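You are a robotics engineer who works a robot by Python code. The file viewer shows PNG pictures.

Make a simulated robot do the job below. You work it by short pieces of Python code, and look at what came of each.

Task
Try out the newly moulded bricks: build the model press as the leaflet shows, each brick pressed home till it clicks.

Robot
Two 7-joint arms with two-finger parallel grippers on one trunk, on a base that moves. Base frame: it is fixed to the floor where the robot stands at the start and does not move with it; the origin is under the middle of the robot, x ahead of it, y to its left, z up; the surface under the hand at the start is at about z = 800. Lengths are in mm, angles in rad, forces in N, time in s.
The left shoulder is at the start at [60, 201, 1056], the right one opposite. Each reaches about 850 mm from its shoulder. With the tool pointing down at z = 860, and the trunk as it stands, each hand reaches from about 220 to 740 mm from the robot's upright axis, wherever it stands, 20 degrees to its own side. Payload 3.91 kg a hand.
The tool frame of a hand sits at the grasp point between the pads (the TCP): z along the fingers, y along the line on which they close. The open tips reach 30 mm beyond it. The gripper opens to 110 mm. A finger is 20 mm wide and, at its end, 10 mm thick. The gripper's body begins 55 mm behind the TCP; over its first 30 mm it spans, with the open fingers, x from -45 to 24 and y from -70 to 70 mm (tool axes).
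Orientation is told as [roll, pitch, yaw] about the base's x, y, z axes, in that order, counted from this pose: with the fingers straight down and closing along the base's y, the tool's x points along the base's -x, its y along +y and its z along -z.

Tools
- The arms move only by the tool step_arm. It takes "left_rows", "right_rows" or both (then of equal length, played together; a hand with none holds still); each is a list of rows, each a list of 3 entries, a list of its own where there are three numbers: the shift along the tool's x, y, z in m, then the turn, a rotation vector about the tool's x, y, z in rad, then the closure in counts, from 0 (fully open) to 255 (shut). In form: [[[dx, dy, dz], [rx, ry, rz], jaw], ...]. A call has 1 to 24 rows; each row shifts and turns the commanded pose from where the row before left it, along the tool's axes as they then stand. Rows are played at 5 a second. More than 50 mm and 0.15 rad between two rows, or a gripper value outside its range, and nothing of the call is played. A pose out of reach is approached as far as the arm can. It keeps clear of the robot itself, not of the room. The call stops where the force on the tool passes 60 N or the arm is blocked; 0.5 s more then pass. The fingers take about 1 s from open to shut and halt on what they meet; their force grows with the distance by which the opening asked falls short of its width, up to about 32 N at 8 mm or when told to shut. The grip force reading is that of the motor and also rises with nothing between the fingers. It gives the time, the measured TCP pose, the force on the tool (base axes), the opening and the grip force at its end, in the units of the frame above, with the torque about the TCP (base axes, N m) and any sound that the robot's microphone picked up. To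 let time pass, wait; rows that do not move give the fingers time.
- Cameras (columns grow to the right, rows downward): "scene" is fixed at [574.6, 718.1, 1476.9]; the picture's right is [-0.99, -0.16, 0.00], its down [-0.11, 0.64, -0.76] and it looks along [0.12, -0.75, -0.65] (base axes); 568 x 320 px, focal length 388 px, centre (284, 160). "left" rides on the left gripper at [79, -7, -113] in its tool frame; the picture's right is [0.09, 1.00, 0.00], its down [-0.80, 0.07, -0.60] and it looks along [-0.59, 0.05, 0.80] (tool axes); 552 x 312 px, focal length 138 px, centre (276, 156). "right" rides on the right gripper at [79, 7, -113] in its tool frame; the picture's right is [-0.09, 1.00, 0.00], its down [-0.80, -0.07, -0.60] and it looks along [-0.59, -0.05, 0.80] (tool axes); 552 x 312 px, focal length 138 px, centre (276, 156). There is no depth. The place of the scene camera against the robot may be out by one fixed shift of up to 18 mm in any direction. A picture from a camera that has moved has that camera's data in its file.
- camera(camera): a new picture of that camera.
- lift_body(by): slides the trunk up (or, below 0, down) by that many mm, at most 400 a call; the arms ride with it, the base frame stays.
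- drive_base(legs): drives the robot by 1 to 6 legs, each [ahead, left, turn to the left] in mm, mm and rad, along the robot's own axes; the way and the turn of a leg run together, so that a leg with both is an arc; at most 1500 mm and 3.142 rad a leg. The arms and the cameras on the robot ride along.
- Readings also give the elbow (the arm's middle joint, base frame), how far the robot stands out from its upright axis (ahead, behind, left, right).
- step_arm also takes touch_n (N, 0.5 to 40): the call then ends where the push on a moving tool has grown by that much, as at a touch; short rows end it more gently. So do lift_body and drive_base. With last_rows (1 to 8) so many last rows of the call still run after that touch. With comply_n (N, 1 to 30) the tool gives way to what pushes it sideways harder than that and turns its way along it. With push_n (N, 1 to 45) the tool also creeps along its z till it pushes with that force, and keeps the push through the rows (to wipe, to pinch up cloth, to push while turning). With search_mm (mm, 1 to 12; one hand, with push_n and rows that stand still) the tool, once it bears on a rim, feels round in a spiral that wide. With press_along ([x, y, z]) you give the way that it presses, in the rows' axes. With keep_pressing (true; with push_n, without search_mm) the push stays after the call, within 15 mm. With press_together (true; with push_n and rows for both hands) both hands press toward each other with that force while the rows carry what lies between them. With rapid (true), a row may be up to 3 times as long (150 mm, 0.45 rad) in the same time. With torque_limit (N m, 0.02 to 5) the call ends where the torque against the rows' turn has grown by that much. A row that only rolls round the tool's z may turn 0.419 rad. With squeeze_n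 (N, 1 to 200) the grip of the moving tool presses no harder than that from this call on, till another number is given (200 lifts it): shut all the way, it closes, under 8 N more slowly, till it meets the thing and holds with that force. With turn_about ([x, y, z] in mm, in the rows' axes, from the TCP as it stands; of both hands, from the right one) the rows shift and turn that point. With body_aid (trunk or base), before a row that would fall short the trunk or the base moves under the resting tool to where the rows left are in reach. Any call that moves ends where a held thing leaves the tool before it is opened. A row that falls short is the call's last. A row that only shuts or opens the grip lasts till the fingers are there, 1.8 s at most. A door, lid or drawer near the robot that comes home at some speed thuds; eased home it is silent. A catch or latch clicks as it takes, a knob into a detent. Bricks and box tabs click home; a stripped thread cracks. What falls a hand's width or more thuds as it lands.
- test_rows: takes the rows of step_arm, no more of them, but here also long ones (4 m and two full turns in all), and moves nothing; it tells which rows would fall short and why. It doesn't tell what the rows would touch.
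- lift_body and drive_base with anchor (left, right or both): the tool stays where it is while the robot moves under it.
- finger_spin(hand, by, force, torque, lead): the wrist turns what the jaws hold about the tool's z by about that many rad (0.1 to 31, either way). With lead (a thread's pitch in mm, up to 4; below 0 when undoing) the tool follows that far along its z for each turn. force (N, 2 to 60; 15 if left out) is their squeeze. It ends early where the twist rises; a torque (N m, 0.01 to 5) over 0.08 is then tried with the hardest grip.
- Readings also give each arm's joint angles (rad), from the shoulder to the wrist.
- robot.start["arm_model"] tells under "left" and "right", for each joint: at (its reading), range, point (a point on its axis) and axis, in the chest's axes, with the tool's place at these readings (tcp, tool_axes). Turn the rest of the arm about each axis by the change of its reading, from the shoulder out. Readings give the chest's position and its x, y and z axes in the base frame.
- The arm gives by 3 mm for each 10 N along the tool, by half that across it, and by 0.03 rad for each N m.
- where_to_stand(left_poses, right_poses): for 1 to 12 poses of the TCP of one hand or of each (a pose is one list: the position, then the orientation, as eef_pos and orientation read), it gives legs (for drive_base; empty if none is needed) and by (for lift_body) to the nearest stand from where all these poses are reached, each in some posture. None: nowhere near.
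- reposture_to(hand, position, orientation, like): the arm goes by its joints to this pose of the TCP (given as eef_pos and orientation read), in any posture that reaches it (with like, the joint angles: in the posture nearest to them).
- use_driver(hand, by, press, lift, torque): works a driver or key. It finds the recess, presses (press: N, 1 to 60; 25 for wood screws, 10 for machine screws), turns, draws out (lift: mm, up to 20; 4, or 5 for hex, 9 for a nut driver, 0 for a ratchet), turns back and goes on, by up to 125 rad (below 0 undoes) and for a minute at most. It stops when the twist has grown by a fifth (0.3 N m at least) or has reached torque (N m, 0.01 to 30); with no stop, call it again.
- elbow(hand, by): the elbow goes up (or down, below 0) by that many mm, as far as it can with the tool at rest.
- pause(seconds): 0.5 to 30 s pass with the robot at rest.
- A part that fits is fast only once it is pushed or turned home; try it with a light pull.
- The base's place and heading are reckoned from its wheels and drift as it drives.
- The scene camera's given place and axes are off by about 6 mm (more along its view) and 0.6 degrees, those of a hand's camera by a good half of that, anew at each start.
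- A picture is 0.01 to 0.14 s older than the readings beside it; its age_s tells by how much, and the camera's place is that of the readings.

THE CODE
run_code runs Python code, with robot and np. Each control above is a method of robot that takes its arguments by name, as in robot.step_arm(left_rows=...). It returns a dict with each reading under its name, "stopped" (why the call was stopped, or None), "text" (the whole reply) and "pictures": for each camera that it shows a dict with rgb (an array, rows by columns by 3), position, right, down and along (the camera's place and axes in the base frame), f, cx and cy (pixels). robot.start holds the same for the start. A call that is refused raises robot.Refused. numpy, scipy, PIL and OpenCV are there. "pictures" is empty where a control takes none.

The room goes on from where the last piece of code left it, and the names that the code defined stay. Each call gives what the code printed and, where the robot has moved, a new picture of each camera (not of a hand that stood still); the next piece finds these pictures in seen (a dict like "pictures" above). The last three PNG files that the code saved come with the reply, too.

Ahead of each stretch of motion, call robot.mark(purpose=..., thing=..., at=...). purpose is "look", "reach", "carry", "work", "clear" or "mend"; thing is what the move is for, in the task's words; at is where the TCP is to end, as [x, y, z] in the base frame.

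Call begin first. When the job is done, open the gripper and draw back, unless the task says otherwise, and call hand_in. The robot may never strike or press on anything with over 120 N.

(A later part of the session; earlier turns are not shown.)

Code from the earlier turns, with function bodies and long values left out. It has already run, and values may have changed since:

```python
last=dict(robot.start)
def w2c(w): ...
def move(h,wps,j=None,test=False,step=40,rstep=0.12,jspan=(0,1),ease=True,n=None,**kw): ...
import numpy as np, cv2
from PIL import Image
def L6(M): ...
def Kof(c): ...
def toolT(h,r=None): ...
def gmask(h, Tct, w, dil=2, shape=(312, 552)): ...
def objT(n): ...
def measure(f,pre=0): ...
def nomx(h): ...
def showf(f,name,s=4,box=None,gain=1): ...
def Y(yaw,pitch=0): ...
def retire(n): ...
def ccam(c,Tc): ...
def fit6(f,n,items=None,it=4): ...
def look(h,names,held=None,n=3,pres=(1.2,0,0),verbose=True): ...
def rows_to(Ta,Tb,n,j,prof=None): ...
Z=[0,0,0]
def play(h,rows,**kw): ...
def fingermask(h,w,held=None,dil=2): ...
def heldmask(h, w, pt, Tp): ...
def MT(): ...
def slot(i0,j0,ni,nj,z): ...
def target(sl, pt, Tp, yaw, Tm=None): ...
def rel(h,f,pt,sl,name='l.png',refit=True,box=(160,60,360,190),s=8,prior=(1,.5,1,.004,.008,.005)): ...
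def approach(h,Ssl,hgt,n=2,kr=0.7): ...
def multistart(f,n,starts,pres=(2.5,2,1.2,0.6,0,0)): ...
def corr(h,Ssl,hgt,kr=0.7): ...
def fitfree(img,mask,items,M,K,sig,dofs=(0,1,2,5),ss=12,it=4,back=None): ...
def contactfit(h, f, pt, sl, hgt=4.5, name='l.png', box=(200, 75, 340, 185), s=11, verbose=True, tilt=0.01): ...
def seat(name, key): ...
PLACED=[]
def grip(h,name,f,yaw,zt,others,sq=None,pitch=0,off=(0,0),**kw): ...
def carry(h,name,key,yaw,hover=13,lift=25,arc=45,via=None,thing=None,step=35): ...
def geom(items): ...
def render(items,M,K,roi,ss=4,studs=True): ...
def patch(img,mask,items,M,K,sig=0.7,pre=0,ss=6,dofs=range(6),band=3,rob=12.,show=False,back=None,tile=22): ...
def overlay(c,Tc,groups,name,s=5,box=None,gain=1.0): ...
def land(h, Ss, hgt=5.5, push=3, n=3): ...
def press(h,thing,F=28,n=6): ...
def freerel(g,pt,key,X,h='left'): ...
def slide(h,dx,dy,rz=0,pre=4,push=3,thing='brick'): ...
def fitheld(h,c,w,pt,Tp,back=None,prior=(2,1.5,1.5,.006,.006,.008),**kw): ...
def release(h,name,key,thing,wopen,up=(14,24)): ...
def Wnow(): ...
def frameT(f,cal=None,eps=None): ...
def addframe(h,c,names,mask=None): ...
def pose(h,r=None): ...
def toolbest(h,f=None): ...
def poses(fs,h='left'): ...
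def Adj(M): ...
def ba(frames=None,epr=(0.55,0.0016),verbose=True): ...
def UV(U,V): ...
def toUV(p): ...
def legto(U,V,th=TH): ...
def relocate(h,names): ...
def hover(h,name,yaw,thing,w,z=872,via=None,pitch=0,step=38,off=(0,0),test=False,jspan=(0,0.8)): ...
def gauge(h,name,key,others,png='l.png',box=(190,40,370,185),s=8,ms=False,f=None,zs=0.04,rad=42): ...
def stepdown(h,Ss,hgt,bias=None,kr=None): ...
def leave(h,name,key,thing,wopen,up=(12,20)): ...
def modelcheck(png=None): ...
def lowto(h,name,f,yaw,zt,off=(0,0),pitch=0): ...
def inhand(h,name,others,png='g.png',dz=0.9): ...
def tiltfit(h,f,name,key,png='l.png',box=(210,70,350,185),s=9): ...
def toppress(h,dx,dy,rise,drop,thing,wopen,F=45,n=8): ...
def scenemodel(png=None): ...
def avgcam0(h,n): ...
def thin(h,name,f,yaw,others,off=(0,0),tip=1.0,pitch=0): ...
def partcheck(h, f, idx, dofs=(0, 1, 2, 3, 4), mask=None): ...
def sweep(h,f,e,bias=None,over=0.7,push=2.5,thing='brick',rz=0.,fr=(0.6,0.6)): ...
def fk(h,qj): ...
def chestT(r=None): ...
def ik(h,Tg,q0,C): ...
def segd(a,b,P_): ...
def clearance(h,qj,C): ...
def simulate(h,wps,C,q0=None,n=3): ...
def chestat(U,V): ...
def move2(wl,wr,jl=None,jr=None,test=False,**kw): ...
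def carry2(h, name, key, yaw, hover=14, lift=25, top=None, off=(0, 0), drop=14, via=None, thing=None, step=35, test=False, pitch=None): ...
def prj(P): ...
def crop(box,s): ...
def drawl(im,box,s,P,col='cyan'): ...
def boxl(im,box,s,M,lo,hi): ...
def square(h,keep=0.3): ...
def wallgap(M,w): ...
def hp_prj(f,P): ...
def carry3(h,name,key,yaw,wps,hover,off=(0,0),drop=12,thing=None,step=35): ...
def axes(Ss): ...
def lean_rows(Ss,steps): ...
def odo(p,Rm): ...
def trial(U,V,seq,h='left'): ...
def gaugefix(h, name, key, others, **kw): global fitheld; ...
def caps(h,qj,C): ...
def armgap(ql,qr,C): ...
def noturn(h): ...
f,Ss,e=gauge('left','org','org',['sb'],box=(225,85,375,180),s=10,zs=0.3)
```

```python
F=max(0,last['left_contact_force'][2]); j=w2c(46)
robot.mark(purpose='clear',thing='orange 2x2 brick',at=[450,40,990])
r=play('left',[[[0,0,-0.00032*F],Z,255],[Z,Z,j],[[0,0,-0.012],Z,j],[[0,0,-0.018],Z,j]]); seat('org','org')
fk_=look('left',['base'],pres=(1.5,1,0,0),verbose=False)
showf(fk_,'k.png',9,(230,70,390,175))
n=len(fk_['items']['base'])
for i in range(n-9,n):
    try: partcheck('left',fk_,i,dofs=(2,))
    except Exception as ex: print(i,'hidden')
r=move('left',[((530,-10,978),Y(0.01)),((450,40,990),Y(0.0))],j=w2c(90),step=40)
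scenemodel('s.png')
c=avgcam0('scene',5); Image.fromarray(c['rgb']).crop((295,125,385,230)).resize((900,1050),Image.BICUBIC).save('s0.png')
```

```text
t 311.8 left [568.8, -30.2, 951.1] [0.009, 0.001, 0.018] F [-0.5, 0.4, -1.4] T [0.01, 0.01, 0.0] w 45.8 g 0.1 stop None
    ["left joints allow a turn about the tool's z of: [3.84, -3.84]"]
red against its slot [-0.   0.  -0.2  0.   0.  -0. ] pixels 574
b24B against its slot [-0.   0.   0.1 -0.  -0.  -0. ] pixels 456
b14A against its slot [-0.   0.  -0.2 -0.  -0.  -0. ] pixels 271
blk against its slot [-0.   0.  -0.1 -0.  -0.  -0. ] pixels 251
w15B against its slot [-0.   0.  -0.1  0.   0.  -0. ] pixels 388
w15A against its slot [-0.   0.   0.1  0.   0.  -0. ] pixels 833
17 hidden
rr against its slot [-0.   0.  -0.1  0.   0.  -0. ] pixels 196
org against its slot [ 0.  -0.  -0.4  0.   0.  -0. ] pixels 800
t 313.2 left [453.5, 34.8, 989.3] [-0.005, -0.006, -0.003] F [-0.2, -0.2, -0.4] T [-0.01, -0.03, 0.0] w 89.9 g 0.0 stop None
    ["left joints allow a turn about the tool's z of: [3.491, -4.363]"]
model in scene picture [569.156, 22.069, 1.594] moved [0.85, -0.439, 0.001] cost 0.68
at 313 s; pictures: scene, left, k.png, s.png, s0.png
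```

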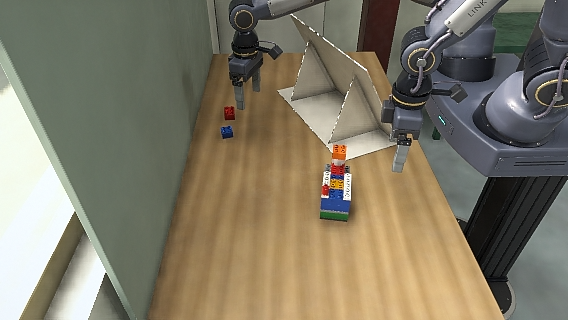

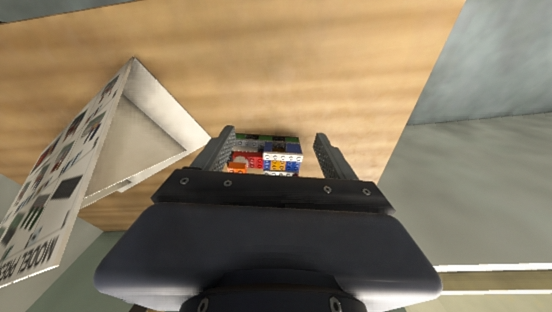

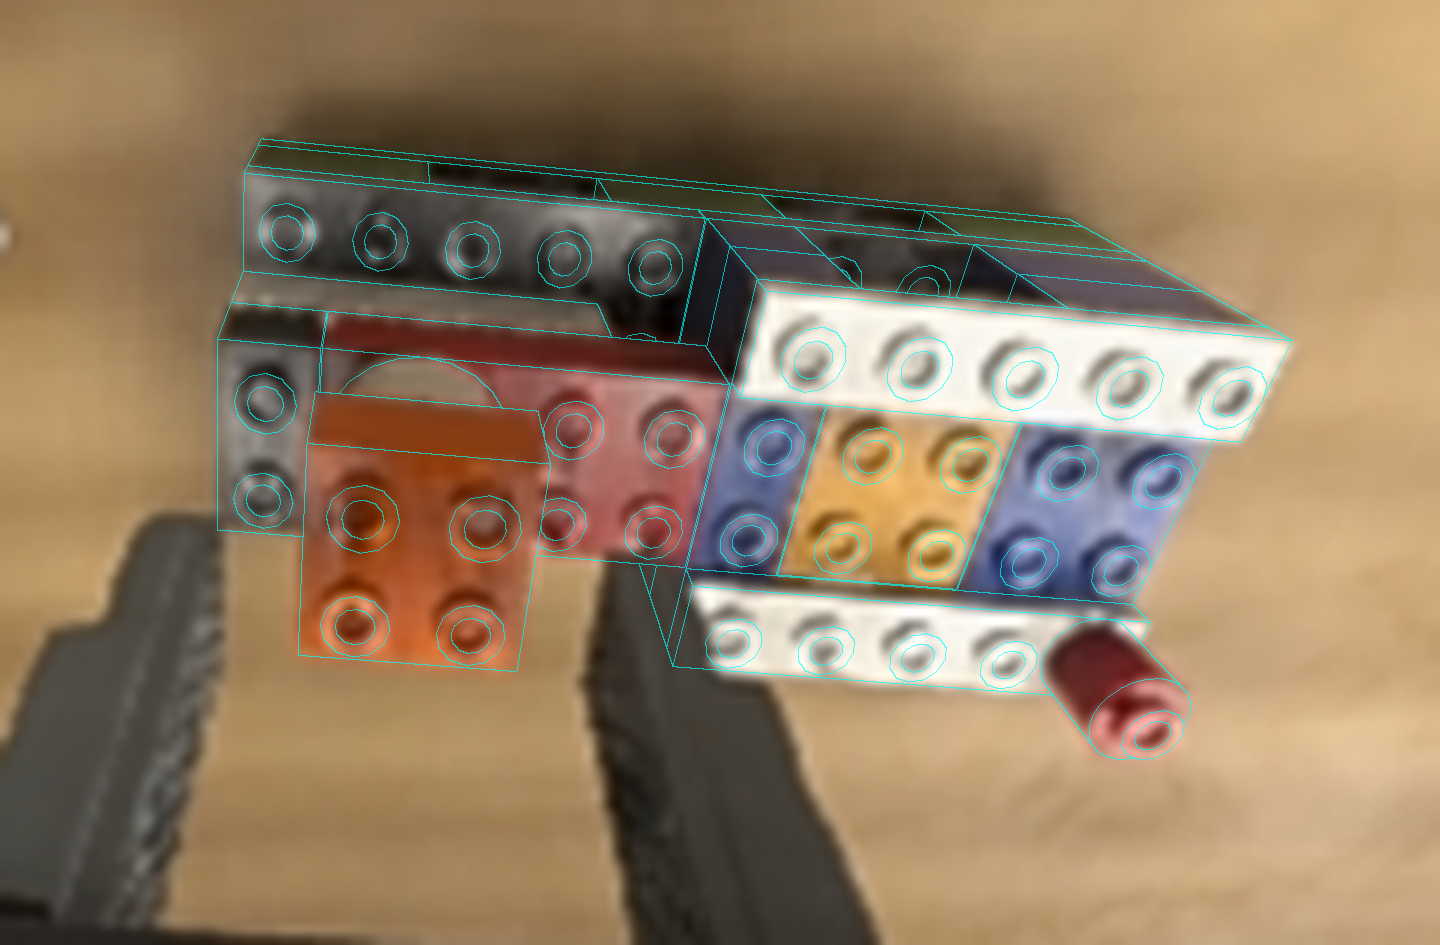

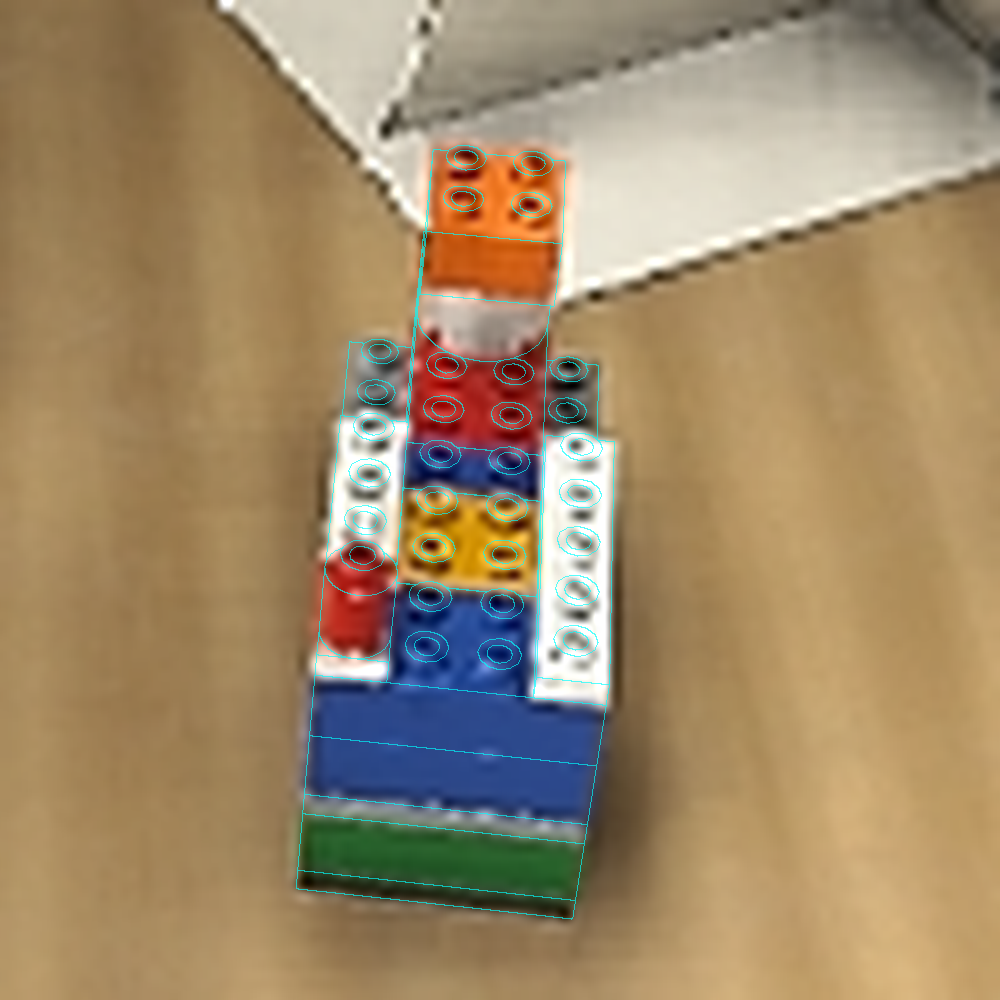

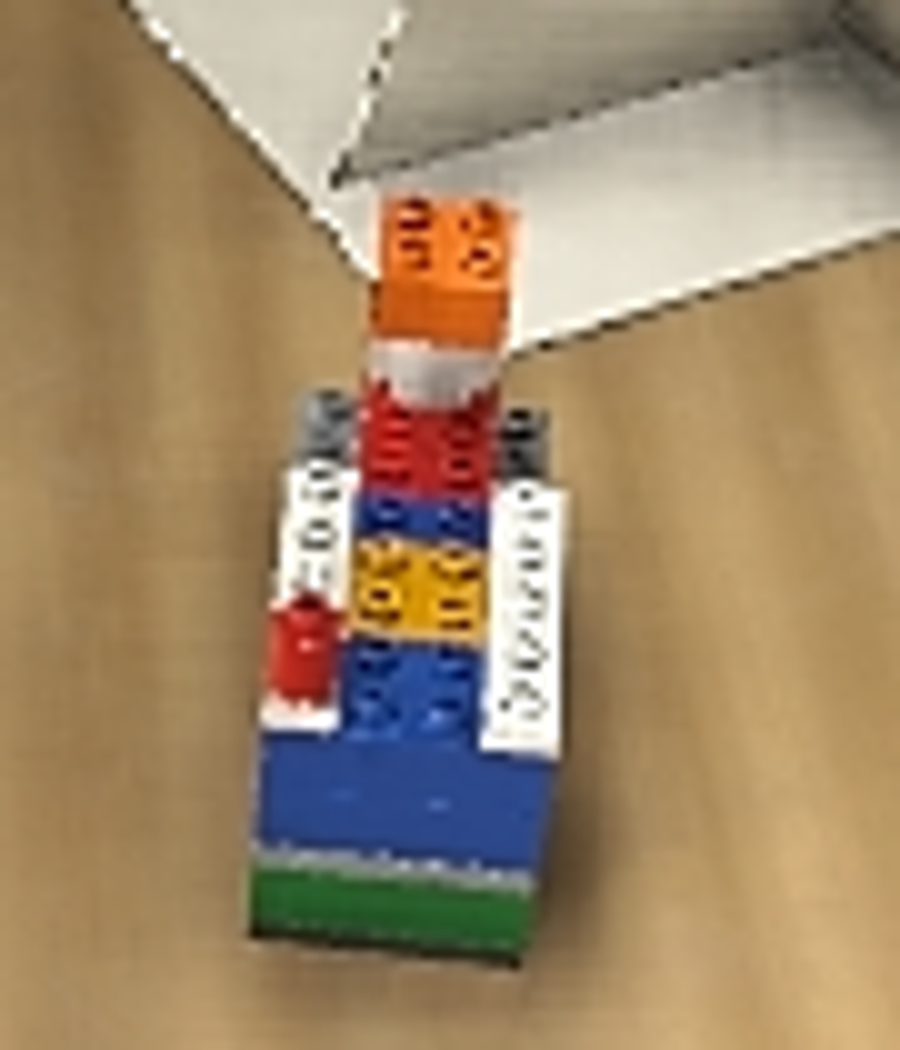

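```python
a=robot.start['pictures']['scene']['rgb']; b=avgcam0('scene',4)['rgb']
Image.fromarray(np.vstack([a[:,140:480],b[:,140:480]])).resize((340*3,640*3),Image.BICUBIC).save('cmp.png')
print(last['left_width'],last['right_width'],last['left_contact_force'],last['right_contact_force'],len(PLACED),PLACED)
```

```text
89.9 91.2 [-0.2, -0.2, -0.4] [0.1, 0.3, -0.8] 19 ['g1', 'g2', 'g3', 'grA', 'grB', 'y1', 'w24', 'b14B', 'b24A', 'y2', 'red', 'b24B', 'b14A', 'blk', 'w15B', 'w15A', 'wr', 'rr', 'org']
at 313 s; pictures: cmp.png
```

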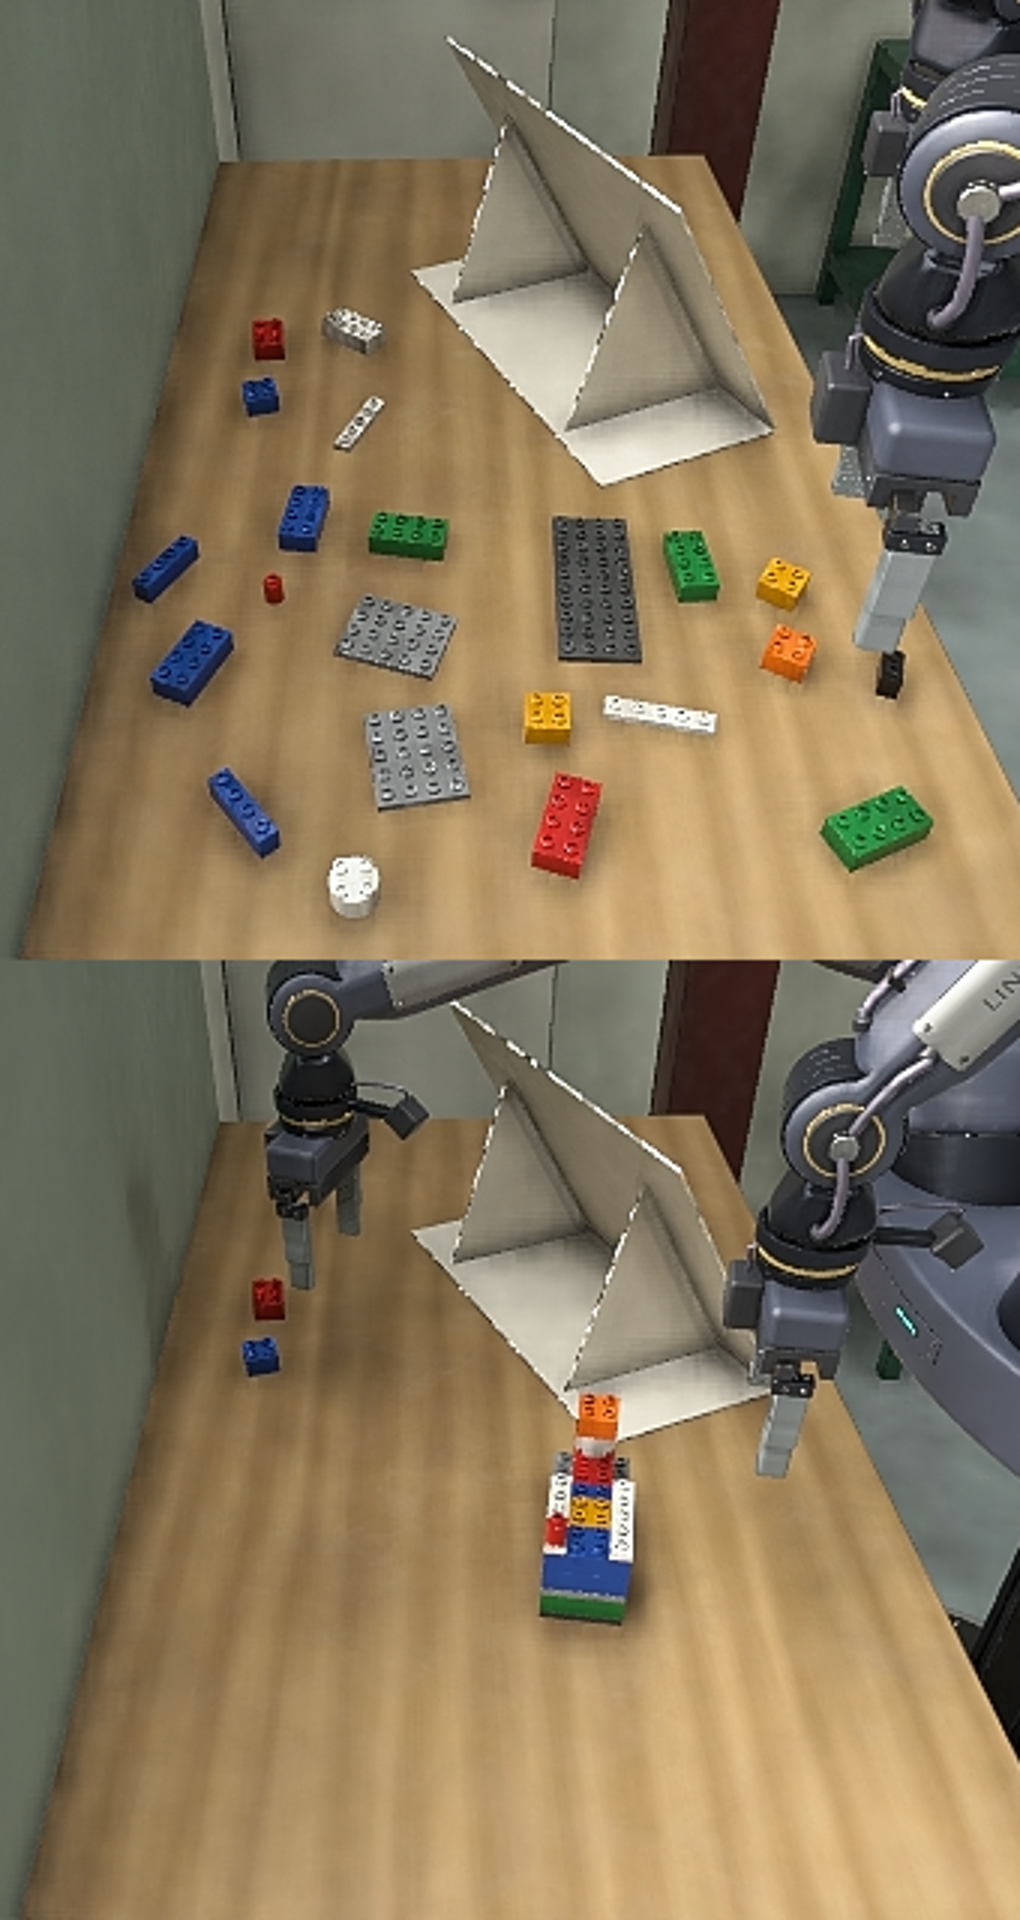

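Request:
hand_in()

```text
Handed in.
```

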